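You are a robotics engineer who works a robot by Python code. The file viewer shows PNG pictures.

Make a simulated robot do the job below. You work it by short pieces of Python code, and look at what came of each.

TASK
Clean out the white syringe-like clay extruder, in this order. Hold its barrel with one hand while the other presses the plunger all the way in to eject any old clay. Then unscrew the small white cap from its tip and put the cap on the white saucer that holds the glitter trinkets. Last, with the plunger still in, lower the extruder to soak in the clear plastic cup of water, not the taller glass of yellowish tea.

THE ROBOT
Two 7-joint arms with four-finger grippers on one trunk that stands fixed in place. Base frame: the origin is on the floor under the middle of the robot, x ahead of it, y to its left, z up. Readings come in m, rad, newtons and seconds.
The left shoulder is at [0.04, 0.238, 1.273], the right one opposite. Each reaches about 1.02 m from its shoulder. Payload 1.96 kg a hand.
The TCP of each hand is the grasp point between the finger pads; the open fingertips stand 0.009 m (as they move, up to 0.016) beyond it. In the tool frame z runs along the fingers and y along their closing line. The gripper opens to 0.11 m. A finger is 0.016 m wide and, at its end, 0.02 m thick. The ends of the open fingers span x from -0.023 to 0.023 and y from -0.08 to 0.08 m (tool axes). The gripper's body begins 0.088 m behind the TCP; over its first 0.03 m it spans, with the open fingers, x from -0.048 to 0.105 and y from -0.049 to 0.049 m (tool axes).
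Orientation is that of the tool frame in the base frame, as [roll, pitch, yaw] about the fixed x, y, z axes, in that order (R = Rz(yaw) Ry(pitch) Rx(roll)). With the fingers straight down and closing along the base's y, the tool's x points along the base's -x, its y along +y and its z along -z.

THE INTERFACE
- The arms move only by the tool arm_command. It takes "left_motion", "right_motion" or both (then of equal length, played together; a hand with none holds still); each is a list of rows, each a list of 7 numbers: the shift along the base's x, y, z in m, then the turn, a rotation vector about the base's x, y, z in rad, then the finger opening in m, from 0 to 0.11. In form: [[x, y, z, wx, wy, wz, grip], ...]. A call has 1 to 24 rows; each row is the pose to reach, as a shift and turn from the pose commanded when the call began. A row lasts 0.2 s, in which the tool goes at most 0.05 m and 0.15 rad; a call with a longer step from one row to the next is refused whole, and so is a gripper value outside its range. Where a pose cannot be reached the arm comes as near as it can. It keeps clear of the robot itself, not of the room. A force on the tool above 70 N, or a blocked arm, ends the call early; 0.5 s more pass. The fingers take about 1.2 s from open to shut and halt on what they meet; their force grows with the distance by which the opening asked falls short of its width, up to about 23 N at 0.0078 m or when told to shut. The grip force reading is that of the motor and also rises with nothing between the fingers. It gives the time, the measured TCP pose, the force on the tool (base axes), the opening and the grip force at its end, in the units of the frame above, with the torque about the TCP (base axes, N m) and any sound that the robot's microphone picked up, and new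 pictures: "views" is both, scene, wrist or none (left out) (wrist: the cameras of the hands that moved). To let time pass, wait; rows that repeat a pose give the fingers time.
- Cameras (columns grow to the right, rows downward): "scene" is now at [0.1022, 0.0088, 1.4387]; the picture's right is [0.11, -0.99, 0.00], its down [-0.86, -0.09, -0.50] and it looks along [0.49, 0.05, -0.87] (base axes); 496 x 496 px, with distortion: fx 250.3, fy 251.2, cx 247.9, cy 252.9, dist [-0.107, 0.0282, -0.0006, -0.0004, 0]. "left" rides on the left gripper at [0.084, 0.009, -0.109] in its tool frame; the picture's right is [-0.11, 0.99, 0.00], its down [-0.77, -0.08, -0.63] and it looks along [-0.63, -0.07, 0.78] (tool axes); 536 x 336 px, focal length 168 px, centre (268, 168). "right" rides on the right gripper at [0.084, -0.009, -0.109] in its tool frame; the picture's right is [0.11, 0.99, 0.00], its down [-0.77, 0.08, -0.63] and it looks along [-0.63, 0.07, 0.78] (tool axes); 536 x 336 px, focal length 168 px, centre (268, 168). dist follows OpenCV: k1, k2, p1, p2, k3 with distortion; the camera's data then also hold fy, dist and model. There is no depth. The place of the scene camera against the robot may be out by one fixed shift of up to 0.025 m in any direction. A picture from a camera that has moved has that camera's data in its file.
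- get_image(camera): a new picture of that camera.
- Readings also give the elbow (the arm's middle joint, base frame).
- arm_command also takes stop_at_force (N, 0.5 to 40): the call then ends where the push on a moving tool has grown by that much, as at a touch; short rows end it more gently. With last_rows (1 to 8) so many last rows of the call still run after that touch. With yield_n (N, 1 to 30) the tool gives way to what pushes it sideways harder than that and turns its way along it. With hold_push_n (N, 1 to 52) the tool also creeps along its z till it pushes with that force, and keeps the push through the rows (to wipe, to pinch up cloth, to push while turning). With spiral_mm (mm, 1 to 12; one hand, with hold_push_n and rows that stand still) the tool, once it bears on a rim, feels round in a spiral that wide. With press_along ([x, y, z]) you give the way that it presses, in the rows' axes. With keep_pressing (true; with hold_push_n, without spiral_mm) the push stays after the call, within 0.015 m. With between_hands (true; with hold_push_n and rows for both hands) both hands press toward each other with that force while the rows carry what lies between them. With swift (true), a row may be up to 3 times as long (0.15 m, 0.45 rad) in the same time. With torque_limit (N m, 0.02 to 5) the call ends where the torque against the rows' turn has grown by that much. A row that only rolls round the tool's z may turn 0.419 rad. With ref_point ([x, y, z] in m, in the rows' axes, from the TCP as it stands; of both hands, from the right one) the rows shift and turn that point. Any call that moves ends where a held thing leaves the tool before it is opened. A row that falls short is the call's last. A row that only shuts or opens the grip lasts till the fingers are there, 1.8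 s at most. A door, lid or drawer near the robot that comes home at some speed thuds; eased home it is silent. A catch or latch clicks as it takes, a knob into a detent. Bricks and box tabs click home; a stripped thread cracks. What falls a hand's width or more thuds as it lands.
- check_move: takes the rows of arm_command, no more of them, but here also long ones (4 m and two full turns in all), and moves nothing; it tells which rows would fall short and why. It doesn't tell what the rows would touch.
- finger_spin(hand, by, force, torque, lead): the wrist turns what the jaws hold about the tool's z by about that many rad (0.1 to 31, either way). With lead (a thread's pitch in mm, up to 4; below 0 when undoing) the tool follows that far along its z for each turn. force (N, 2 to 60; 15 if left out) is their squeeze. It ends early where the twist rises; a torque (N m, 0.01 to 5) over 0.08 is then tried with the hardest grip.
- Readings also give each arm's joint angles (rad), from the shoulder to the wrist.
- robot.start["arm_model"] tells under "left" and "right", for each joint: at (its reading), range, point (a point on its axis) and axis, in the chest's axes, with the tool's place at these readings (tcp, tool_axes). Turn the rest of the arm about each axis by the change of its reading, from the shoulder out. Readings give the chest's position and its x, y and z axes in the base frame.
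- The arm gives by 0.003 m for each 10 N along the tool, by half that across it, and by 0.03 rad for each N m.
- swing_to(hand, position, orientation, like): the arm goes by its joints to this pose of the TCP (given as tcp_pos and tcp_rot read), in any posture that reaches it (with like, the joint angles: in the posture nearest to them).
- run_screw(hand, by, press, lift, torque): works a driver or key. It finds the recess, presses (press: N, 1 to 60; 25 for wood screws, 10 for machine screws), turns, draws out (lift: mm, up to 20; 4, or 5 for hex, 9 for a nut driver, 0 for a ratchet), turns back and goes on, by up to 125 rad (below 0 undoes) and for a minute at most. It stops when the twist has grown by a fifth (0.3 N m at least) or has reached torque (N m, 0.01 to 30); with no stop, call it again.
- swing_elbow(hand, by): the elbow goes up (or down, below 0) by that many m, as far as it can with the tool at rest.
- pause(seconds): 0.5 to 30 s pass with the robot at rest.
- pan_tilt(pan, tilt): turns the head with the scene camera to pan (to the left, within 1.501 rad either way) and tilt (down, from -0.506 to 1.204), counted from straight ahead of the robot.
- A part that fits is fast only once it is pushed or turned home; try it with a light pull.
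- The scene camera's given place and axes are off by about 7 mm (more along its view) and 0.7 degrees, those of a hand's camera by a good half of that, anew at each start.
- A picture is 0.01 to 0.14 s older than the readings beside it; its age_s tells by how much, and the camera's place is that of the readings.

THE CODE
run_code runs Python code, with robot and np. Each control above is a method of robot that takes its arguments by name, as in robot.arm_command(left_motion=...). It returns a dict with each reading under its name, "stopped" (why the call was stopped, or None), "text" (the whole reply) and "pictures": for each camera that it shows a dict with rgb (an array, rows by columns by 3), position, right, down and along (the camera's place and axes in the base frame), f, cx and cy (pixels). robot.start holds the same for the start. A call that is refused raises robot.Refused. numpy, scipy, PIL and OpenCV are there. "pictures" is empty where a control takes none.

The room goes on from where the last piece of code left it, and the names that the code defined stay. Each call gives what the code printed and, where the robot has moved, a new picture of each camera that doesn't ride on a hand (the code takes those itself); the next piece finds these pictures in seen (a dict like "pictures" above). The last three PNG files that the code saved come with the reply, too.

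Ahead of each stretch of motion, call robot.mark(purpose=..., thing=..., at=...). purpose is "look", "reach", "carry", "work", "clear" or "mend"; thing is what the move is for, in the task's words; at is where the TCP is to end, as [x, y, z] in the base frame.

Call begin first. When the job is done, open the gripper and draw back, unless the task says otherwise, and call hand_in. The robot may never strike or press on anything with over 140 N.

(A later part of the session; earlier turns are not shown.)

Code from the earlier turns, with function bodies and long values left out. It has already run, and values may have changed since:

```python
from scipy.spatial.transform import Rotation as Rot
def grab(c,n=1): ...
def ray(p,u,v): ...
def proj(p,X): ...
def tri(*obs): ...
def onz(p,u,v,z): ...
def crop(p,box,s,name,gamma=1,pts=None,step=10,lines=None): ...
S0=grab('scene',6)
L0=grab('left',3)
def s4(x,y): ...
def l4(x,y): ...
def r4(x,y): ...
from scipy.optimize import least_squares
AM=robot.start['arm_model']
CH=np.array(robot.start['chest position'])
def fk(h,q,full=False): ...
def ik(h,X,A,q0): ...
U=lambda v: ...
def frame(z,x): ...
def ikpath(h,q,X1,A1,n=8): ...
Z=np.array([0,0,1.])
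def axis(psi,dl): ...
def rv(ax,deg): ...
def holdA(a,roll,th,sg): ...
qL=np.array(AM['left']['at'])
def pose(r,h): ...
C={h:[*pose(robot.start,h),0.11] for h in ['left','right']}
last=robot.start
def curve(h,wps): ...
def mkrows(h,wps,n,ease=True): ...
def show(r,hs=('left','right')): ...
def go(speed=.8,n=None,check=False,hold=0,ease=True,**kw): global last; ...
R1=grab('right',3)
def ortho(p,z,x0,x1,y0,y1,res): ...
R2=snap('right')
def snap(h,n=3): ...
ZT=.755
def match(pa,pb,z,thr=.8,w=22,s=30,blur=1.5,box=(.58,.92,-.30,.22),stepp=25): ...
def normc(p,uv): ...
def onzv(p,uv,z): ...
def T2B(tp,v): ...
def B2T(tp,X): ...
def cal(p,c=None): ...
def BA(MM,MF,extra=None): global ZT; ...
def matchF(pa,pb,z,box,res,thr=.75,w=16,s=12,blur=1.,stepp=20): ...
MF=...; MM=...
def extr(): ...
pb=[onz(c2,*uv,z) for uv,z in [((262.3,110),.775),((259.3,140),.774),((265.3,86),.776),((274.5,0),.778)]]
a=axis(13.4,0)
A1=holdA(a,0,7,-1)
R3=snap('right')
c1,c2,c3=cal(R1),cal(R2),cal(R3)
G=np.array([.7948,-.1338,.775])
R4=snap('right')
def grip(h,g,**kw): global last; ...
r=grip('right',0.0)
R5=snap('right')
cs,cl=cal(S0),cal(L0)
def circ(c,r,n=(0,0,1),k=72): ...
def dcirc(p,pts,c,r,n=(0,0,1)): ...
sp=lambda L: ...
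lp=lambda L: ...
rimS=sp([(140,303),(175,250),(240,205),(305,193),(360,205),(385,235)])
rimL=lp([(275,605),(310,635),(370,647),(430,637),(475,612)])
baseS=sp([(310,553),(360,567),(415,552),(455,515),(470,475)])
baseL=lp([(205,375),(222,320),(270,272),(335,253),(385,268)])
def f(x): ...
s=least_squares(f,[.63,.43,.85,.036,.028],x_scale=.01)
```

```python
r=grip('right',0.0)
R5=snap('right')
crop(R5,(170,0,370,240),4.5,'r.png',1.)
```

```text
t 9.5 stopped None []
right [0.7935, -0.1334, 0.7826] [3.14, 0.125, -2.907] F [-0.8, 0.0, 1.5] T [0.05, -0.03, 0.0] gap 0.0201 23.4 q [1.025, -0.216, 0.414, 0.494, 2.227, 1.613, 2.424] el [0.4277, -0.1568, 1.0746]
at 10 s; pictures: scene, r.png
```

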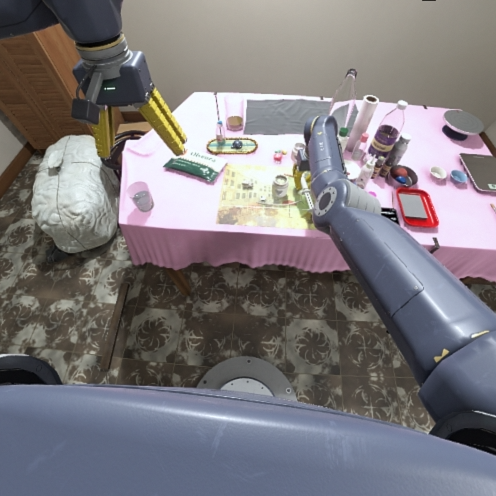

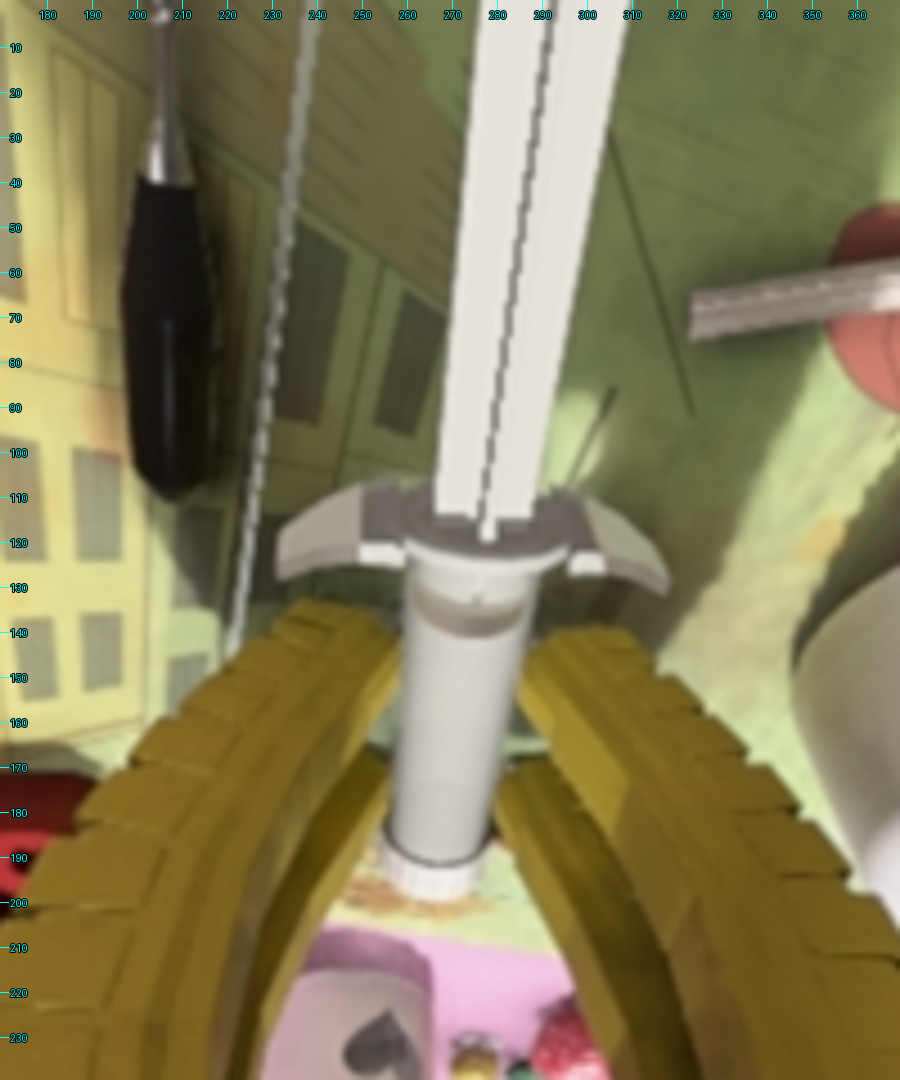

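```python
tp=pose(last,'right'); C['right']=[np.array([0.7939,-0.1340,0.782]),tp[1],0.0]
a0=axis(13.4,1.5); E0=frame(a0,np.cross(Z,a0))   # extruder frame: z axis to tip, x along wings
Ft=B2T(tp,[.7495,-.1436,.7775]); Et=tp[1].T@E0; print(Ft,Et)
def Eframe(psi,dl,roll):
    a=axis(psi,dl); return rv(a,roll)@frame(a,np.cross(Z,a))
def Rfor(F,E):
    A=E@Et.T; return np.array(F)-A@Ft,A
def marg(h,q):
    rg=np.array(AM[h]['range']); return np.minimum(q-rg[:,0],rg[:,1]-q)
def ik(h,X,A,q0):
    rg=np.array(AM[h]['range']); q0=np.clip(q0,rg[:,0]+1e-3,rg[:,1]-1e-3)
    def f(q):
        x,a=fk(h,q); return np.r_[(x-X)*10,Rot.from_matrix(a@A.T).as_rotvec()*2,(q-q0)*0.02,np.maximum(0,.3-marg(h,q))*.06]
    s=least_squares(f,q0,bounds=(rg[:,0],rg[:,1]),max_nfev=30); r=f(s.x)
    return s.x,np.linalg.norm(r[:3])/10,np.linalg.norm(r[3:6])/2
qR=np.array(last['right_joint angles'])
for psi,dl,roll in [(-30,10,10),(-30,20,25),(-35,25,35),(-40,15,20),(-25,30,40),(-20,35,45),(-45,10,15),(-35,10,0)]:
    E=Eframe(psi,dl,roll); F=np.array([.70,-.09,.86])-E[:,2]*.087
    X,A=Rfor(F,E); q,e=ikpath('right',qR,X,A,4)
    print(psi,dl,roll,'R',X,q,e)
    A=E@rv(Z,180); q,e=ikpath('left',qL,F,A,5); print('     L',A[:,0],q,e,fk('left',q,True)[2][3])
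    q,e=ikpath('left',q,F-E[:,2]*.12,A,2); print('     L0',q,e,fk('left',q,True)[2][3])
```

```text
[ 0.0454  0.0003 -0.0006] [[-0.0007 -0.1506 -0.9886]
 [ 1.      0.0016 -0.001 ]
 [ 0.0017 -0.9886  0.1506]]
-30 10 10 R [ 0.6644 -0.071   0.8733] [ 0.6756 -0.1923 -0.0816  1.3991  2.0896  2.649   2.7918] [0.     0.0001]
     L [-0.5185 -0.8378 -0.171 ] [ 0.0626 -0.2318 -0.2137  1.7534 -2.8623  0.674  -2.5721] [0.009  0.1468] [0.0992 0.1293 0.8478]
     L0 [-0.1754 -0.2126 -0.1482  2.0907 -2.8225  0.8491 -2.7089] [0.     0.0007] [-0.003   0.1396  0.8434]
-30 20 25 R [ 0.666  -0.0737  0.8796] [ 0.6629 -0.2194  0.1431  1.4177  2.2829  2.6162  2.804 ] [0.     0.0001]
     L [-0.5783 -0.7126 -0.3971] [ 0.0937 -0.2947 -0.1144  1.7732 -2.8623  0.8961 -3.002 ] [0.0109 0.1759] [0.1123 0.1056 0.8566]
     L0 [-0.1035 -0.2203 -0.1049  2.1372 -2.8623  1.0782 -3.002 ] [0.0106 0.163 ] [0.0283 0.1377 0.8418]
-35 25 35 R [ 0.6684 -0.0725  0.8823] [ 0.6472 -0.3273  0.3775  1.4766  2.3143  2.5261  2.8536] [0.     0.0002]
     L [-0.6684 -0.532  -0.5198] [ 0.2819  0.0631 -0.4306  1.7741 -2.8623  0.9648 -2.719 ] [0.009  0.1524] [0.1921 0.2519 0.8573]
     L0 [ 0.1292  0.1798 -0.3403  2.1403 -2.8623  1.1682 -2.7298] [0.0117 0.1806] [0.1274 0.3061 0.8443]
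-40 15 20 R [ 0.6685 -0.0667  0.8765] [ 0.6453 -0.3317  0.1923  1.4701  2.0962  2.5039  2.911 ] [0.     0.0003]
     L [-0.6718 -0.6629 -0.3304] [ 0.2471  0.1057 -0.4876  1.7593 -2.8424  0.7388 -2.3734] [0.0028 0.0451] [0.1765 0.269  0.8529]
     L0 [ 0.0086  0.0921 -0.2494  2.0993 -2.7917  1.0085 -2.6492] [0.     0.0005] [0.076  0.2704 0.8329]
-25 30 40 R [ 0.6674 -0.0795  0.885 ] [ 0.6721 -0.2089  0.314   1.3587  2.4941  2.6229  2.7947] [0.     0.0001]
     L [-0.615  -0.5584 -0.5567] [ 1.8462 -0.1611 -2.5656  1.7662 -2.8623  0.9878 -0.2206] [0.0171 0.2893] [0.4652 0.1489 1.3653]
     L0 [ 2.0681 -0.2297 -2.5656  2.1426 -2.8623  1.1947 -0.0565] [0.0223 0.338 ] [0.4284 0.1194 1.4532]
-20 35 45 R [ 0.6684 -0.0834  0.8876] [ 0.7005 -0.1674  0.3311  1.2633  2.5787  2.6682  2.767 ] [0.     0.0001]
     L [-0.623  -0.5257 -0.5792] [ 1.8513 -0.1792 -2.5656  1.773  -2.8623  1.0269 -0.2561] [0.0104 0.1733] [0.4631 0.1411 1.367 ]
     L0 [ 2.098  -0.2635 -2.5656  2.1417 -2.8623  1.1887 -0.0571] [0.0132 0.2004] [0.4192 0.105  1.4626]
-45 10 15 R [ 0.6702 -0.0628  0.8732] [ 0.6405 -0.3759  0.1635  1.4645  1.9878  2.4274  3.002 ] [0.0001 0.0004]
     L [-0.7148 -0.6512 -0.2549] [ 0.3663  0.3035 -0.7259  1.6788 -2.6403  0.4131 -2.0716] [0.     0.0005] [0.2168 0.349  0.8825]
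     L0 [ 0.1457  0.461  -0.5687  1.9828 -2.5754  0.5053 -2.1698] [0.     0.0001] [0.1264 0.4187 0.8781]
-35 10 0 R [ 0.6669 -0.0671  0.8735] [ 0.7501 -0.1729 -0.2014  1.2658  1.9383  2.8007  2.7927] [0.0001 0.0003]
     L [-0.5736 -0.8192  0.    ] [ 0.1194 -0.0929 -0.3004  1.7398 -2.7694  0.6705 -2.321 ] [0.0038 0.0621] [0.1238 0.187  0.8412]
     L0 [-0.1181 -0.1088 -0.1405  2.0706 -2.7105  0.9011 -2.5479] [0.     0.0004] [0.0209 0.1851 0.8338]
at 10 s; pictures: none, as the robot has not moved
```

```python
def rod(a,t):
    K=np.array([[0,-a[2],a[1]],[a[2],0,-a[0]],[-a[1],a[0],0]]); return np.eye(3)+np.sin(t)*K+(1-np.cos(t))*K@K
def cr(a,b): return np.array([a[1]*b[2]-a[2]*b[1],a[2]*b[0]-a[0]*b[2],a[0]*b[1]-a[1]*b[0]])
def pk1(w,u,v):
    u=u-w*(w@u); v=v-w*(w@v); return np.arctan2(w@cr(u,v),u@v)
def pk2(w1,w2,u,v):
    c=w1@w2; al=(c*(w2@u)-w1@v)/(c*c-1); be=(c*(w1@v)-w2@u)/(c*c-1); x=cr(w1,w2)
    g=(u@u-al*al-be*be-2*al*be*c)/(x@x)
    if g<0: return []
    return [(pk1(w1,z,v),pk1(w2,u,z)) for z in (al*w1+be*w2+s*np.sqrt(g)*x for s in (1,-1))]
wrap=lambda q:(q+np.pi)%(2*np.pi)-np.pi
def allik(h,X,A,j3s=np.arange(-2.5,2.51,.125)):
    m=AM[h]; W=[U(x) for x in m['axis']]; Pn=np.array(m['point']); at=np.array(m['at']); A0=np.array(m['tool_axes']).T
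    Rt=A@A0.T; wc=np.array(X)-CH-Rt@(np.array(m['tcp'])-Pn[5]); S=Pn[1]; d=np.linalg.norm(wc-S)
    u=Pn[5]-Pn[3]; v=S-Pn[3]; w=W[3]; up=u-w*(w@u); vp=v-w*(w@v); d2=d*d-(w@(u-v))**2
    c=(up@up+vp@vp-d2)/(2*np.linalg.norm(up)*np.linalg.norm(vp))
    if abs(c)>1: return []
    t4=max([wrap(pk1(w,u,v)+s*np.arccos(c)+at[3]) for s in(1,-1)])-at[3]
    R4=rod(w,t4); p=Pn[3]+R4@u-S; out=[]
    for j3 in j3s:
        R3=rod(W[2],j3-at[2])
        for t1,t2 in pk2(W[0],W[1],R3@p,wc-S):
            if wrap(t2+at[1])<-.41 or wrap(t2+at[1])>1.57: continue
            R123=rod(W[0],t1)@rod(W[1],t2)@R3; Rw=(R123@R4).T@Rt
            for t5,t6 in pk2(W[4],W[5],W[6],Rw@W[6]):
                R7=(rod(W[4],t5)@rod(W[5],t6)).T@Rw; e=np.array([1.,0,0]); t7=pk1(W[6],e,R7@e)
                q=wrap(np.array([t1,t2,j3-at[2],t4,t5,t6,t7])+at)
                out.append((marg(h,q).min(),q,CH+S+R123@(Pn[3]-S)))
    return out
def best(h,X,A):
    o=[(min(m,q[5]-.4),q,e) for m,q,e in allik(h,X,A) if q[5]>0 and (q[2]<.5 if h=='left' else q[2]>-.5)]
    return max(o,key=lambda t:t[0]) if o else (-9,np.zeros(7),np.zeros(3))
res=[]
for tipy in [-.15,-.05]:
  for psi in [-20,-35,-50,-65,-80]:
    for dl in [10,25,40,55]:
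      for roll in [0,20,40,60,80]:
        E=Eframe(psi,dl,roll); F=np.array([.69,tipy,.85])-E[:,2]*.087
        b=best('right',*Rfor(F,E))
        if b[0]<0: continue
        for fl in [0,180]:
            A=E@rv(Z,fl); l1=best('left',F,A); l0=best('left',F-E[:,2]*.12,A)
            res.append((min(b[0],l1[0],l0[0]),tipy,psi,dl,roll,fl,b,l1,l0))
res.sort(key=lambda t:-t[0])
for t in res[:14]: print(np.round(t[0],2),t[1:6],'\n   R',t[6][1],'\n   L',t[7][1],t[7][2],t[8][1])
```

```text
0.57 (-0.15, -65, 55, 40, 0) 
   R [ 0.5317  0.4011 -0.375   1.5224 -2.2916  1.3942 -1.6808] 
   L [ 1.2451  0.2571 -1.5     1.4404 -2.1999  1.0603  0.6459] [0.4543 0.3183 1.1366] [ 1.3981  0.4335 -1.5     1.7048 -2.1304  1.1545  0.7138]
0.55 (-0.15, -65, 55, 40, 180) 
   R [ 0.5317  0.4011 -0.375   1.5224 -2.2916  1.3942 -1.6808] 
   L [ 1.3224  0.2576 -1.625   1.4402 -2.1041  0.9525 -2.4249] [0.4626 0.3185 1.165 ] [ 1.4842  0.4341 -1.625   1.7046 -2.044   1.0385 -2.365 ]
0.52 (-0.05, -50, 55, 60, 180) 
   R [ 0.4438  0.2402 -0.375   1.5737 -2.3299  1.1618 -1.6684] 
   L [ 1.3899  0.441  -1.75    1.6796 -2.3321  0.9226 -2.2947] [0.4464 0.3972 1.1938] [ 1.565   0.6069 -1.75    1.9463 -2.2639  1.0238 -2.2673]
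0.52 (-0.05, -50, 55, 60, 0) 
   R [ 0.4438  0.2402 -0.375   1.5737 -2.3299  1.1618 -1.6684] 
   L [ 1.3899  0.4411 -1.75    1.6797 -2.3324  0.9226  0.8471] [0.4464 0.3972 1.1937] [ 1.565   0.607  -1.75    1.9465 -2.2641  1.0238  0.8745]
0.49 (-0.15, -50, 55, 40, 180) 
   R [ 0.6247  0.3833 -0.375   1.3409 -2.2181  1.6415 -2.0672] 
   L [ 1.3892  0.2306 -1.75    1.5482 -2.3716  0.9665 -1.867 ] [0.4701 0.3072 1.1891] [ 1.6608  0.3642 -1.875   1.8493 -2.2753  0.9529 -1.6857]
0.49 (-0.15, -50, 55, 60, 180) 
   R [ 0.4451  0.4371 -0.375   1.5546 -2.0776  1.1292 -1.7616] 
   L [ 1.3892  0.2306 -1.75    1.5482 -2.3716  0.9665 -2.2161] [0.4701 0.3072 1.1891] [ 1.6608  0.3642 -1.875   1.8493 -2.2753  0.9529 -2.0347]
0.49 (-0.15, -50, 55, 80, 0) 
   R [ 0.237   0.218  -0.125   1.6758 -2.2548  0.9295 -1.7167] 
   L [ 1.3891  0.2307 -1.75    1.5483 -2.3718  0.9665  0.5766] [0.4701 0.3072 1.189 ] [ 1.6607  0.3642 -1.875   1.8495 -2.2755  0.9529  0.758 ]
0.49 (-0.15, -50, 55, 60, 0) 
   R [ 0.4451  0.4371 -0.375   1.5546 -2.0776  1.1292 -1.7616] 
   L [ 1.3891  0.2306 -1.75    1.5483 -2.3719  0.9665  0.9257] [0.4701 0.3072 1.189 ] [ 1.6607  0.3642 -1.875   1.8495 -2.2756  0.9529  1.1071]
0.49 (-0.15, -50, 55, 40, 0) 
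   R [ 0.6247  0.3833 -0.375   1.3409 -2.2181  1.6415 -2.0672] 
   L [ 1.3891  0.2306 -1.75    1.5483 -2.3719  0.9666  1.2748] [0.4701 0.3072 1.1891] [ 1.6607  0.3642 -1.875   1.8495 -2.2756  0.953   1.4562]
0.48 (-0.05, -50, 55, 40, 0) 
   R [ 0.6204  0.2115 -0.375   1.3653 -2.3862  1.6219 -1.9676] 
   L [ 1.3899  0.4411 -1.75    1.6797 -2.3324  0.9226  1.1962] [0.4464 0.3972 1.1937] [ 1.565   0.607  -1.75    1.9465 -2.2641  1.0239  1.2236]
0.48 (-0.05, -50, 55, 40, 180) 
   R [ 0.6204  0.2115 -0.375   1.3653 -2.3862  1.6219 -1.9676] 
   L [ 1.3899  0.441  -1.75    1.6796 -2.3321  0.9226 -1.9456] [0.4464 0.3972 1.1937] [ 1.565   0.607  -1.75    1.9463 -2.2638  1.0238 -1.9183]
0.46 (-0.15, -65, 55, 60, 0) 
   R [ 0.3647  0.4035 -0.375   1.7009 -2.3988  0.9529 -1.3269] 
   L [ 1.2451  0.2571 -1.5     1.4404 -2.1999  1.0603  0.2968] [0.4543 0.3183 1.1366] [ 1.3981  0.4335 -1.5     1.7048 -2.1304  1.1544  0.3647]
0.46 (-0.15, -50, 55, 80, 180) 
   R [ 0.237   0.218  -0.125   1.6758 -2.2548  0.9295 -1.7167] 
   L [ 1.4718  0.2107 -1.875   1.5482 -2.3077  0.8587 -2.4586] [0.4763 0.2994 1.2207] [ 1.6608  0.3641 -1.875   1.8493 -2.2753  0.9529 -2.3838]
0.44 (-0.15, -80, 55, 20, 0) 
   R [ 0.6278  0.3554 -0.375   1.4194 -2.4216  1.6496 -1.6808] 
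   L [ 1.2695  0.231  -1.5     1.2731 -1.8901  1.0765  0.4842] [0.4594 0.3069 1.1462] [ 1.3404  0.3973 -1.375   1.4882 -1.9302  1.2733  0.4865]
at 10 s; pictures: none, as the robot has not moved
```

```python
def best(h,X,A,cond=lambda q:True):
    o=[(min(marg(h,q)[[0,2,3,4,5,6]].min(),marg(h,q)[1]+.15,q[5]-.3),q,e) for m,q,e in allik(h,X,A) if q[5]>0 and ((q[2]<.5 and q[4]<.5) if h=='left' else (q[2]>-.5 and q[4]>-.5)) and cond(q)]
    return max(o,key=lambda t:t[0]) if o else (-9,np.zeros(7),np.zeros(3))
res=[]
for tip in [(.69,-.17,.85),(.69,-.05,.86),(.76,-.16,.85)]:
  for psi in [-20,-30,-40,-50,-60]:
    for dl in [10,20,30,45]:
      for roll in [0,15,30,45,60]:
        E=Eframe(psi,dl,roll); F=np.array(tip)-E[:,2]*.087
        b=best('right',*Rfor(F,E),cond=lambda q:q[6]>0)
        if b[0]<0: continue
        for fl in [180]:
            A=E@rv(Z,fl); l1=best('left',F,A); l0=best('left',F-E[:,2]*.12,A)
            res.append((min(b[0],l1[0],l0[0]),tip,psi,dl,roll,fl,b,l1,l0))
res.sort(key=lambda t:-t[0])
for t in res[:14]: print(np.round(t[0],2),t[1:6],'\n   R',t[6][1],'\n   L',t[7][1],t[7][2],t[8][1])
```

```text
0.24 ((0.76, -0.16, 0.85), -50, 45, 45, 180) 
   R [ 1.5091 -0.3075  2.25    1.2078  1.5844  1.7929  2.6799] 
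   L [ 1.2672  0.2352 -1.625   1.3777 -2.3888  0.7703 -2.0607] [0.4576 0.3087 1.1413] [ 1.4771  0.435  -1.75    1.7522 -2.4198  0.8246 -1.8307]
0.22 ((0.69, -0.17, 0.85), -50, 45, 15, 180) 
   R [ 1.5599 -0.3117  2.25    1.1097  0.9957  1.8795  2.7253] 
   L [ 1.4015  0.2468 -1.875   1.618  -2.6242  0.7505 -1.0507] [0.469  0.3152 1.1907] [ 1.4575  0.4522 -1.75    1.966  -2.6431  0.9805 -1.1358]
0.22 ((0.69, -0.17, 0.85), -50, 45, 0, 180) 
   R [ 1.4365 -0.3035  2.      0.8134  0.8106  2.1586  2.7452] 
   L [ 1.4015  0.2469 -1.875   1.618  -2.6242  0.7505 -0.7889] [0.469  0.3152 1.1907] [ 1.4575  0.4522 -1.75    1.966  -2.6431  0.9805 -0.874 ]
0.2 ((0.69, -0.17, 0.85), -50, 45, 30, 180) 
   R [ 1.5657 -0.3476  2.25    1.3305  1.2771  1.8782  2.5705] 
   L [ 1.4015  0.2468 -1.875   1.618  -2.6242  0.7505 -1.3125] [0.469  0.3152 1.1907] [ 1.4575  0.4522 -1.75    1.966  -2.643   0.9805 -1.3976]
0.2 ((0.76, -0.16, 0.85), -50, 45, 30, 180) 
   R [ 1.272  -0.3366  1.625   0.9756  1.6028  2.1715  2.8028] 
   L [ 1.2671  0.2352 -1.625   1.3778 -2.3887  0.7703 -1.7989] [0.4576 0.3087 1.1413] [ 1.4771  0.435  -1.75    1.7522 -2.4198  0.8245 -1.5689]
0.2 ((0.69, -0.17, 0.85), -60, 45, 0, 180) 
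   R [ 1.4033 -0.3493  1.875   0.9249  0.9792  2.1975  2.8036] 
   L [ 1.1668  0.2987 -1.5     1.5413 -2.3842  0.866  -1.5107] [0.4388 0.3364 1.1061] [ 1.3796  0.5076 -1.625   1.8599 -2.3344  0.8701 -1.3218]
0.19 ((0.76, -0.16, 0.85), -40, 45, 60, 180) 
   R [ 1.4567 -0.2847  2.25    1.2286  1.6748  1.9577  2.4722] 
   L [ 1.4851  0.1491 -2.      1.4389 -2.5937  0.6947 -1.6144] [0.4794 0.2737 1.2225] [ 1.6519  0.3218 -2.      1.8321 -2.6715  0.8718 -1.5285]
0.19 ((0.76, -0.16, 0.85), -40, 45, 45, 180) 
   R [ 1.4869 -0.2401  2.25    1.0561  1.4141  1.8754  2.6194] 
   L [ 1.4851  0.1491 -2.      1.4389 -2.5937  0.6947 -1.3526] [0.4794 0.2737 1.2225] [ 1.6519  0.3218 -2.      1.8321 -2.6715  0.8718 -1.2666]
0.19 ((0.76, -0.16, 0.85), -40, 45, 30, 180) 
   R [ 1.2361 -0.2583  1.5     0.7981  1.5775  2.2911  2.7065] 
   L [ 1.4851  0.1491 -2.      1.4389 -2.5937  0.6947 -1.0908] [0.4794 0.2737 1.2225] [ 1.6519  0.3218 -2.      1.8321 -2.6715  0.8718 -1.0048]
0.19 ((0.76, -0.16, 0.85), -50, 45, 60, 180) 
   R [ 1.4687 -0.3606  2.25    1.3631  1.8701  1.8725  2.5431] 
   L [ 1.2672  0.2352 -1.625   1.3778 -2.3888  0.7704 -2.3225] [0.4576 0.3087 1.1413] [ 1.4771  0.435  -1.75    1.7522 -2.4198  0.8246 -2.0925]
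0.19 ((0.69, -0.17, 0.85), -50, 45, 45, 180) 
   R [ 1.5962 -0.3285  2.375   1.4989  1.5055  1.8495  2.4209] 
   L [ 1.4015  0.2468 -1.875   1.618  -2.6242  0.7505 -1.5743] [0.469  0.3152 1.1907] [ 1.4575  0.4521 -1.75    1.966  -2.643   0.9805 -1.6594]
0.19 ((0.69, -0.17, 0.85), -60, 45, 30, 180) 
   R [ 1.6344 -0.344   2.375   1.4362  1.403   1.6992  2.6772] 
   L [ 1.1668  0.2987 -1.5     1.5413 -2.3842  0.866  -2.0343] [0.4388 0.3364 1.1061] [ 1.3796  0.5076 -1.625   1.8599 -2.3343  0.8702 -1.8454]
0.19 ((0.76, -0.16, 0.85), -60, 45, 45, 180) 
   R [ 1.5771 -0.328   2.375   1.3308  1.7167  1.6139  2.7425] 
   L [ 1.2123  0.2402 -1.5     1.2776 -2.0991  0.7795 -2.5639] [0.4508 0.3109 1.1227] [ 1.3215  0.466  -1.5     1.6254 -2.1387  0.8872 -2.4333]
0.19 ((0.69, -0.17, 0.85), -50, 10, 0, 180) 
   R [ 0.7237 -0.3305  0.25    1.3405  1.5805  2.6749  2.7247] 
   L [ 0.2392 -0.0685 -0.375   1.5692 -2.4281  0.7434 -2.6257] [0.1744 0.1953 0.8532] [ 0.0862  0.1491 -0.375   1.8982 -2.4305  0.7926 -2.4729]
at 10 s; pictures: none, as the robot has not moved
```

```python
def best(h,X,A,cond=lambda q:True):
    o=[(min(marg(h,q)[[0,2,3,4,5,6]].min(),marg(h,q)[1]+.15,abs(q[5])-.3),q,e) for m,q,e in allik(h,X,A,np.arange(-2.25,.8,.125)) if cond(q)]
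    return max(o,key=lambda t:t[0]) if o else (-9,np.zeros(7),np.zeros(3))
cR=lambda q:q[5]>0 and q[4]>-.5 and q[6]>0
cL=lambda q:q[5]>0 and q[4]<.5
res=[]
for tip in [(.69,-.17,.85),(.69,-.05,.86),(.76,-.16,.85)]:
  for psi in [-30,-40,-50,-60]:
    for dl in [10,20,30,45]:
      for roll in [0,15,30,45]:
        E=Eframe(psi,dl,roll); F=np.array(tip)-E[:,2]*.087
        b=best('right',*Rfor(F,E),cond=cR)
        if b[0]<0: continue
        for fl in [180]:
            A=E@rv(Z,fl); l1=best('left',F,A,cL); l0=best('left',F-E[:,2]*.12,A,cL)
            res.append((min(b[0],l1[0],l0[0]),tip,psi,dl,roll,fl,b,l1,l0))
res.sort(key=lambda t:-t[0])
for t in res[:12]: print(np.round(t[0],2),t[1:6],'\n   R',t[6][1],'\n   L',t[7][1],t[7][2],t[8][1])
print('unscrew')
for Fu in [(.58,.0,.92),(.62,-.03,.95)]:
 for psi,dl in [(-90,0),(-80,-20),(-90,-30),(-70,-45)]:
    E=Eframe(psi,dl,0); l=best('left',Fu,E@rv(Z,180)@rv(Z,90),cL); print(Fu,psi,dl,'L',l[1])
    for nm,cond in [('j5+',lambda q:q[5]>0 and q[4]>-.5),('j5-',cL)]:
        b=best('right',Fu+E[:,2]*.09,frame(-E[:,2],[-1,0,0]),cond); print('     R',nm,np.round(b[0],2),b[1],b[2])
```

```text
0.19 ((0.69, -0.17, 0.85), -50, 10, 0, 180) 
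   R [ 0.7237 -0.3305  0.25    1.3405  1.5805  2.6749  2.7247] 
   L [ 0.2392 -0.0685 -0.375   1.5692 -2.4281  0.7434 -2.6257] [0.1744 0.1953 0.8532] [ 0.0862  0.1491 -0.375   1.8982 -2.4305  0.7926 -2.4729]
0.17 ((0.69, -0.05, 0.86), -40, 10, 0, 180) 
   R [ 0.7318 -0.3694  0.      1.2442  1.725   2.6872  2.8369] 
   L [ 0.1246  0.0116 -0.25    1.7706 -2.5399  0.7611 -2.4906] [0.1269 0.2346 0.8388] [-0.0812  0.101  -0.125   2.0659 -2.4919  0.8998 -2.5338]
0.16 ((0.76, -0.16, 0.85), -40, 10, 15, 180) 
   R [ 0.8246 -0.3659  0.5     1.2293  1.9787  2.2148  2.8371] 
   L [ 0.3171 -0.1235 -0.375   1.4345 -2.5937  0.5601 -2.6564] [0.2058 0.1712 0.8678] [ 0.0817 -0.0781 -0.25    1.8263 -2.6579  0.8112 -2.7545]
0.15 ((0.76, -0.16, 0.85), -40, 10, 0, 180) 
   R [ 0.9316 -0.3687  0.5     0.9973  1.7194  2.2524  2.847 ] 
   L [ 0.2885 -0.2106 -0.25    1.4345 -2.573   0.649  -2.5947] [0.1935 0.1372 0.8699] [ 0.0585 -0.1992 -0.125   1.8263 -2.6536  0.932  -2.6998]
0.15 ((0.69, -0.17, 0.85), -40, 10, 0, 180) 
   R [ 0.7138 -0.3276  0.25    1.3621  1.5459  2.7105  2.5075] 
   L [ 0.0964 -0.3697 -0.125   1.6303 -2.6769  0.819  -2.8154] [0.1124 0.074  0.8679] [-0.1099 -0.2689 -0.125   1.9834 -2.6972  0.9869 -2.7812]
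0.15 ((0.69, -0.17, 0.85), -50, 10, 15, 180) 
   R [ 0.644  -0.3913  0.375   1.5433  1.874   2.4223  2.8519] 
   L [ 0.2813  0.0216 -0.5     1.5692 -2.4139  0.628  -2.7151] [0.1909 0.2314 0.8567] [ 0.1365  0.2546 -0.5     1.8982 -2.4479  0.6588 -2.5405]
0.15 ((0.76, -0.16, 0.85), -40, 10, 30, 180) 
   R [ 0.7642 -0.4041  0.625   1.3841  2.2135  2.1065  2.8172] 
   L [ 0.3555 -0.0416 -0.5     1.4345 -2.6554  0.479  -2.6861] [0.221  0.2035 0.8702] [ 0.1189  0.0371 -0.375   1.8263 -2.7002  0.7011 -2.7869]
0.14 ((0.69, -0.17, 0.85), -60, 20, 0, 180) 
   R [ 0.8346 -0.3796  0.5     1.2412  1.4766  2.7198  2.7545] 
   L [ 0.4693  0.1374 -0.625   1.5474 -2.4016  0.8649 -2.392 ] [0.2635 0.2791 0.8928] [ 0.4053  0.4017 -0.625   1.8682 -2.3634  0.8989 -2.2288]
0.14 ((0.69, -0.17, 0.85), -60, 30, 15, 180) 
   R [ 0.7969 -0.3768  0.625   1.3889  1.7114  2.7231  2.7661] 
   L [ 0.8073  0.3253 -1.125   1.5829 -2.4806  0.7484 -2.03  ] [0.3598 0.3508 0.9878] [ 0.8314  0.58   -1.125   1.9171 -2.4902  0.8243 -1.9009]
0.13 ((0.69, -0.17, 0.85), -40, 10, 15, 180) 
   R [ 0.6204 -0.2807  0.25    1.5359  1.9362  2.5746  2.69  ] 
   L [ 0.1178 -0.2625 -0.25    1.6303 -2.6879  0.7193 -2.872 ] [0.1219 0.115  0.8555] [-0.0832 -0.1313 -0.25    1.9834 -2.7181  0.8556 -2.8121]
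0.13 ((0.76, -0.16, 0.85), -40, 45, 30, 180) 
   R [ 1.0072 -0.1507  0.75    0.7981  2.2022  2.4938  2.875 ] 
   L [ 1.4851  0.1491 -2.      1.4389 -2.5937  0.6947 -1.0908] [0.4794 0.2737 1.2225] [ 1.6519  0.3218 -2.      1.8321 -2.6715  0.8718 -1.0048]
0.13 ((0.69, -0.05, 0.86), -30, 10, 0, 180) 
   R [ 0.7211 -0.3649  0.      1.2676  1.6844  2.7287  2.6152] 
   L [ 0.0201 -0.3469  0.      1.8191 -2.7366  0.8628 -2.7617] [0.0815 0.0873 0.8586] [-0.1995 -0.26    0.      2.1373 -2.7122  0.9834 -2.7326]
unscrew
(0.58, 0.0, 0.92) -90 0 L [ 0.5121  0.3661 -0.625   1.4056 -1.391   1.2592  1.3106]
     R j5+ 0.77 [ 1.0912  0.7097 -1.75    1.3845 -0.1148  1.0659  2.1514] [ 0.354  -0.5025  1.1041]
     R j5- 0.77 [ 1.0912  0.7097 -1.75    1.3845 -0.1148  1.0659  2.1514] [ 0.354  -0.5025  1.1041]
(0.58, 0.0, 0.92) -80 -20 L [ 0.4075  0.3139 -0.625   1.3245 -0.9355  1.1554  0.9292]
     R j5+ 0.48 [ 1.4188  0.6532 -2.      1.4179 -0.3368  1.0068  2.522 ] [ 0.4035 -0.4839  1.2044]
     R j5- 0.48 [ 1.4188  0.6532 -2.      1.4179 -0.3368  1.0068  2.522 ] [ 0.4035 -0.4839  1.2044]
(0.58, 0.0, 0.92) -90 -30 L [ 0.8257  0.3965 -1.5     1.0467 -0.1118  1.5371  0.2586]
     R j5+ 0.26 [ 1.6505  0.6656 -2.25    1.693  -0.0882  0.5565  2.6211] [ 0.4046 -0.4919  1.2822]
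     R j5- 0.26 [ 1.6505  0.6656 -2.25    1.693  -0.0882  0.5565  2.6211] [ 0.4046 -0.4919  1.2822]
(0.58, 0.0, 0.92) -70 -45 L [ 0.7794  0.3396 -1.625   1.0646  0.2681  1.6925 -0.273 ]
     R j5+ -9 [0. 0. 0. 0. 0. 0. 0.] [0. 0. 0.]
     R j5- 0.09 [ 0.7833  0.2083 -0.375   1.4709 -2.775   2.4774  2.8779] [ 0.3692 -0.3185  0.9872]
(0.62, -0.03, 0.95) -90 0 L [ 0.6573  0.3435 -0.75    1.3143 -1.2773  1.1806  1.3275]
     R j5+ 0.8 [ 1.1559  0.7069 -1.75    1.2773 -0.1662  1.1907  2.1976] [ 0.365  -0.5015  1.1244]
     R j5- 0.8 [ 1.1559  0.7069 -1.75    1.2773 -0.1662  1.1907  2.1976] [ 0.365  -0.5015  1.1244]
(0.62, -0.03, 0.95) -80 -20 L [ 1.0257  0.4498 -1.75    1.2544  0.3665  1.1384  0.1537]
     R j5+ 0.5 [ 1.4639  0.6401 -2.      1.2787 -0.3794  1.1808  2.4997] [ 0.4094 -0.479   1.2205]
     R j5- 0.5 [ 1.4639  0.6401 -2.      1.2787 -0.3794  1.1808  2.4997] [ 0.4094 -0.479   1.2205]
(0.62, -0.03, 0.95) -90 -30 L [ 0.946   0.3174 -1.625   0.9539  0.0205  1.5566  0.2475]
     R j5+ 0.32 [ 1.6965  0.6713 -2.25    1.5711 -0.1621  0.7296  2.6369] [ 0.4024 -0.494   1.2988]
     R j5- 0.32 [ 1.6965  0.6713 -2.25    1.5711 -0.1621  0.7296  2.6369] [ 0.4024 -0.494   1.2988]
(0.62, -0.03, 0.95) -70 -45 L [ 0.8477  0.2695 -1.625   0.9936  0.3289  1.6464 -0.2126]
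     R j5+ -9 [0. 0. 0. 0. 0. 0. 0.] [0. 0. 0.]
     R j5- 0.09 [ 0.8959  0.2338 -0.375   1.3204 -2.7757  2.5234  2.7742] [ 0.3977 -0.3296  1.0274]
at 10 s; pictures: none, as the robot has not moved
```

```python
E=Eframe(-52,12,4); a2=E[:,2]; F=np.array([.685,-.16,.86])-a2*.087
XR,AR=Rfor(F,E); AL=E@rv(Z,180)
X0,A0,_=C['right']
def mid(A,B,s): return Rot.from_rotvec(Rot.from_matrix(B@A.T).as_rotvec()*s).as_matrix()@A
wr=[(X0+[-.004,0,.035],A0,0),(X0+[-.04,0,.075],mid(A0,AR,.15),0),(XR,AR,0)]
wl=[(F-a2*.16,AL,0.0)]
print(F,XR,wl[0][0])
go(right=wr,left=wl,check=True)
```

```text
[ 0.6326 -0.0929  0.8781] [ 0.66   -0.1291  0.8748] [0.5363 0.0304 0.9114]
14 every row is in reach
at 10 s; pictures: scene
```

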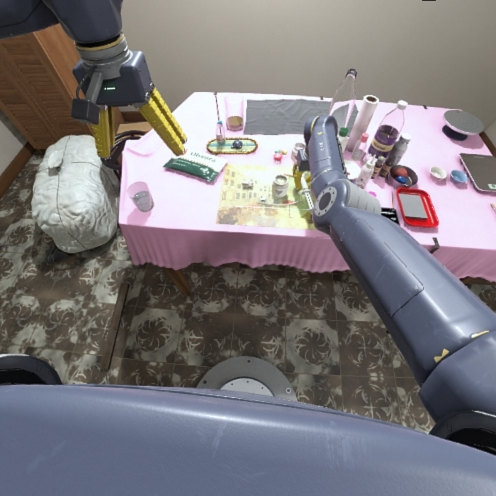

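```python
robot.mark(purpose='carry',thing='clay extruder, plunger toward the left hand',at=XR.tolist())
r=go(right=wr,left=wl,n=16)
R6=snap('right');L6=snap('left');S6=snap('scene')
crop(R6,(0,0,536,336),2.4,'r.png',1.,step=20)
crop(L6,(0,0,536,336),2.4,'l.png',1.,step=20)
crop(S6,(170,100,370,270),5,'s.png',1.)
```

```text
t 13.2 stopped None []
left [0.5367, 0.0303, 0.9096] [-1.782, 0.068, -2.492] F [0.4, -0.1, 0.2] T [0.02, -0.02, -0.01] gap 0.0 19.5 q [0.33, 0.609, -0.836, 2.025, -2.693, 0.45, -1.658] el [0.1812, 0.471, 0.9227]
right [0.6601, -0.1283, 0.8757] [3.074, -0.058, 2.226] F [0.6, 0.3, 0.3] T [-0.01, 0.0, 0.04] gap 0.0198 23.7 q [0.696, -0.264, 0.136, 1.407, 1.623, 2.852, 2.721] el [0.3422, -0.1277, 0.9661]
at 13 s; pictures: scene, r.png, l.png, s.png
```

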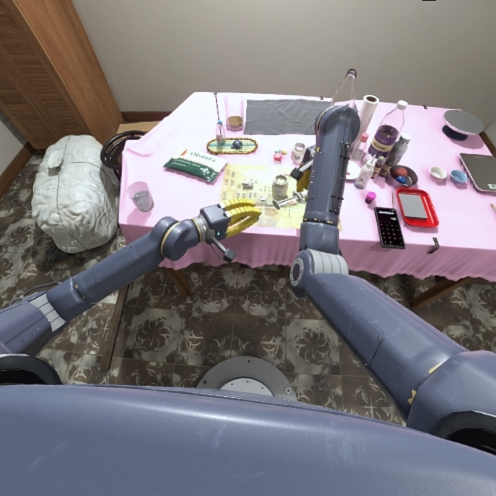

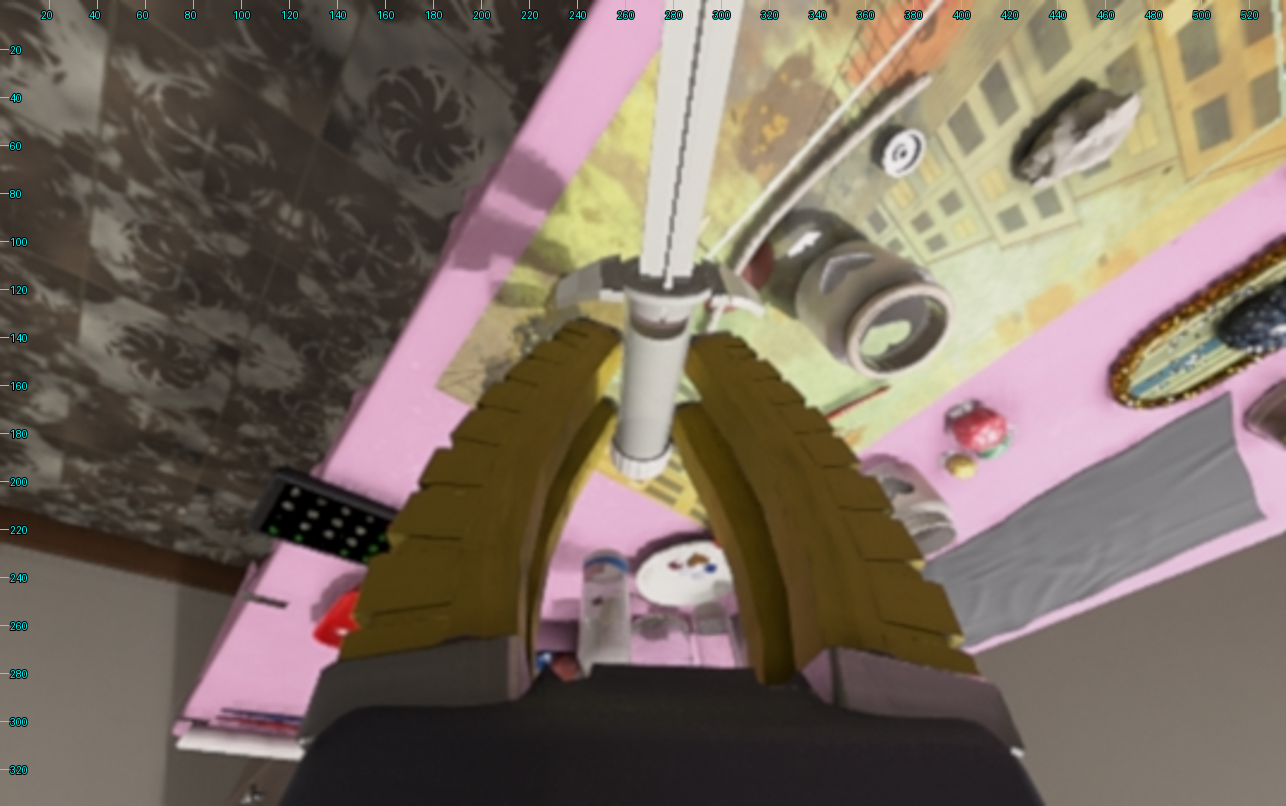

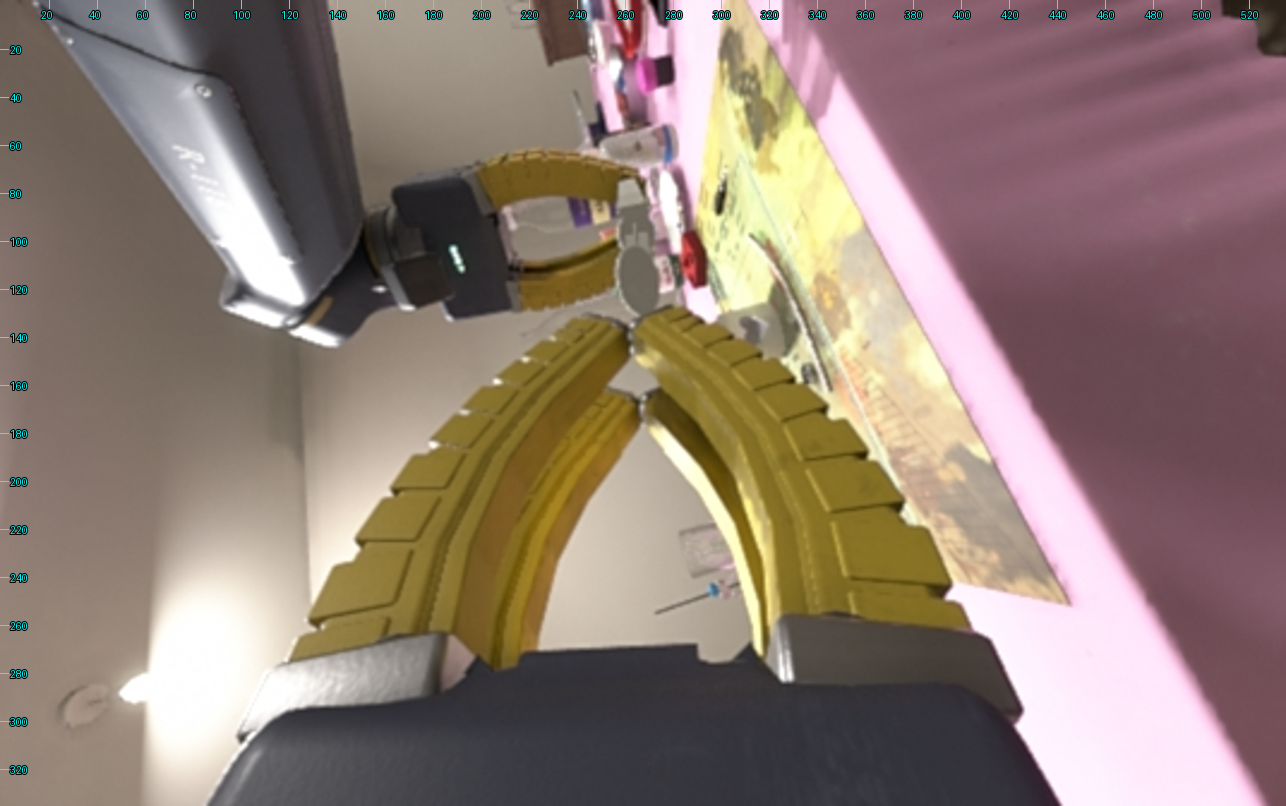

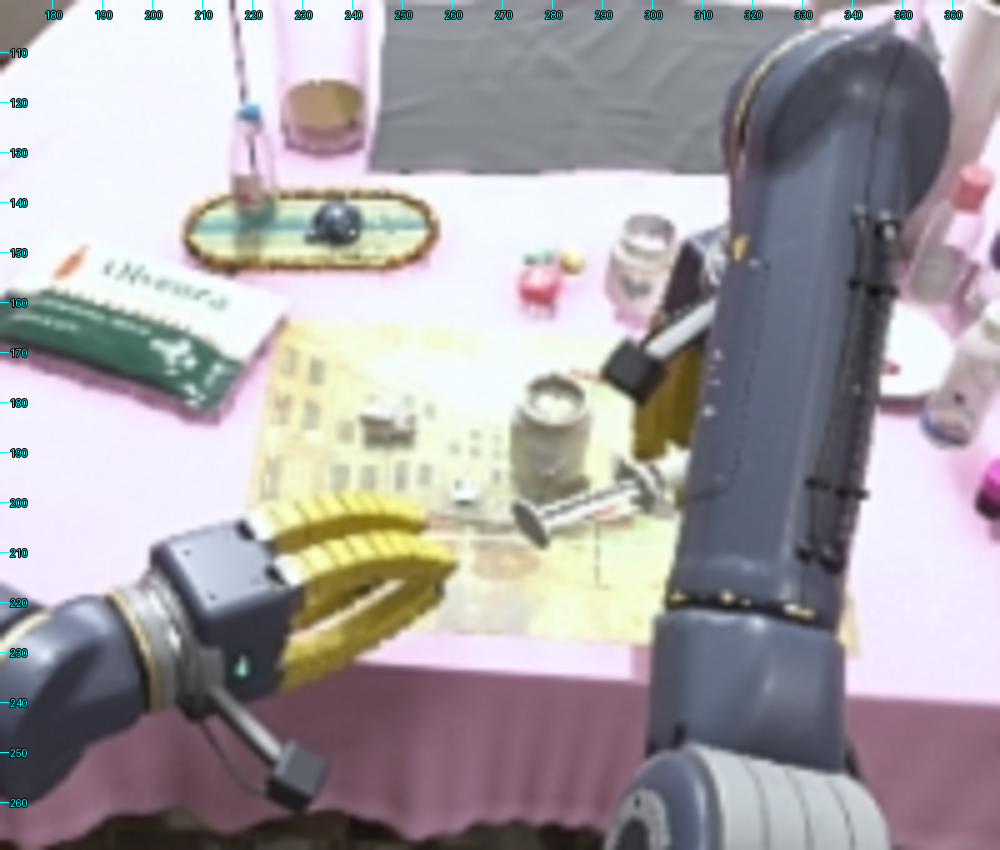

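```python
def ex(c,z):
    out=[(z-.7622)/.001]
    p=cal(L6,c['left'])
    for uv in [(262.7,142),(266,169)]:
        o,d=ray(p,*uv); o=B2T(L6['tool'],o); d=d@L6['tool'][1]; out.append((o+d*(.005-o[2])/d[2])[1]/.0004)
    p=cal(R2,c['right'])
    for uv in [(270.7,146),(267.3,173)]:
        o,d=ray(p,*uv); o=B2T(R2['tool'],o); d=d@R2['tool'][1]; out.append((o+d*(.005-o[2])/d[2])[1]/.0004)
    return out
MM2=MM+[match(R6,R1,ZT,.78,s=10,blur=.8,w=16,stepp=18),match(R3,R1,ZT,.78,s=8,blur=.8,w=14,stepp=18),match(R1,L6,ZT,.6,s=25,blur=2)]
BA(MM2,MF,ex)
def model(F,E,out):
    L=[circ(F,.0135,E[:,2]),circ(F+E[:,2]*.076,.0125,E[:,2]),circ(F+E[:,2]*.087,.0125,E[:,2])]
    t=np.linspace(0,2*np.pi,40)[:,None]; L.append(F-E[:,2]*out+.0175*np.cos(t)*E[:,0]+.0105*np.sin(t)*E[:,1])
    L.append([F+E@v for v in np.array([(-.0315,-.006,.007),(-.018,-.0075,0),(.018,-.0075,0),(.0315,-.006,.007),(.0315,.006,.007),(.018,.0075,0),(-.018,.0075,0),(-.0315,.006,.007),(-.0315,-.006,.007)])])
    return L
crop(cal(L6),(220,60,310,180),9,'l.png',1.,lines=model(F,E,.084))
crop(cal(S6),(240,175,320,225),14,'s.png',1.6,lines=model(F,E,.084))
crop(cal(R6),(215,90,335,210),8,'r.png',1.,lines=model(F,E,.084))
```

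```text
[202, 43, 72, 62, 97, 46, 92, 37, 67, 29, 30] 0.7680727984429007 0.7614358028598791 0.00038971827198311555
scene [ 0.0122 -0.0188 -0.007  -0.0194 -0.0029 -0.0042 -0.0046 -0.0024] [0.0009 0.0011 0.0029 0.0011 0.001  0.0008 0.0028 0.002 ]
left [ 0.0046  0.0065  0.0036  0.0059 -0.0039  0.0078 -0.0097 -0.0022] [0.0003 0.0007 0.0012 0.0013 0.0008 0.0009 0.0028 0.0011]
right [-0.0021 -0.0016 -0.0028  0.0035 -0.0003  0.0072 -0.0077 -0.0031] [0.0003 0.0004 0.0005 0.0007 0.0011 0.0008 0.0017 0.0006]
at 13 s; pictures: l.png, s.png, r.png
```

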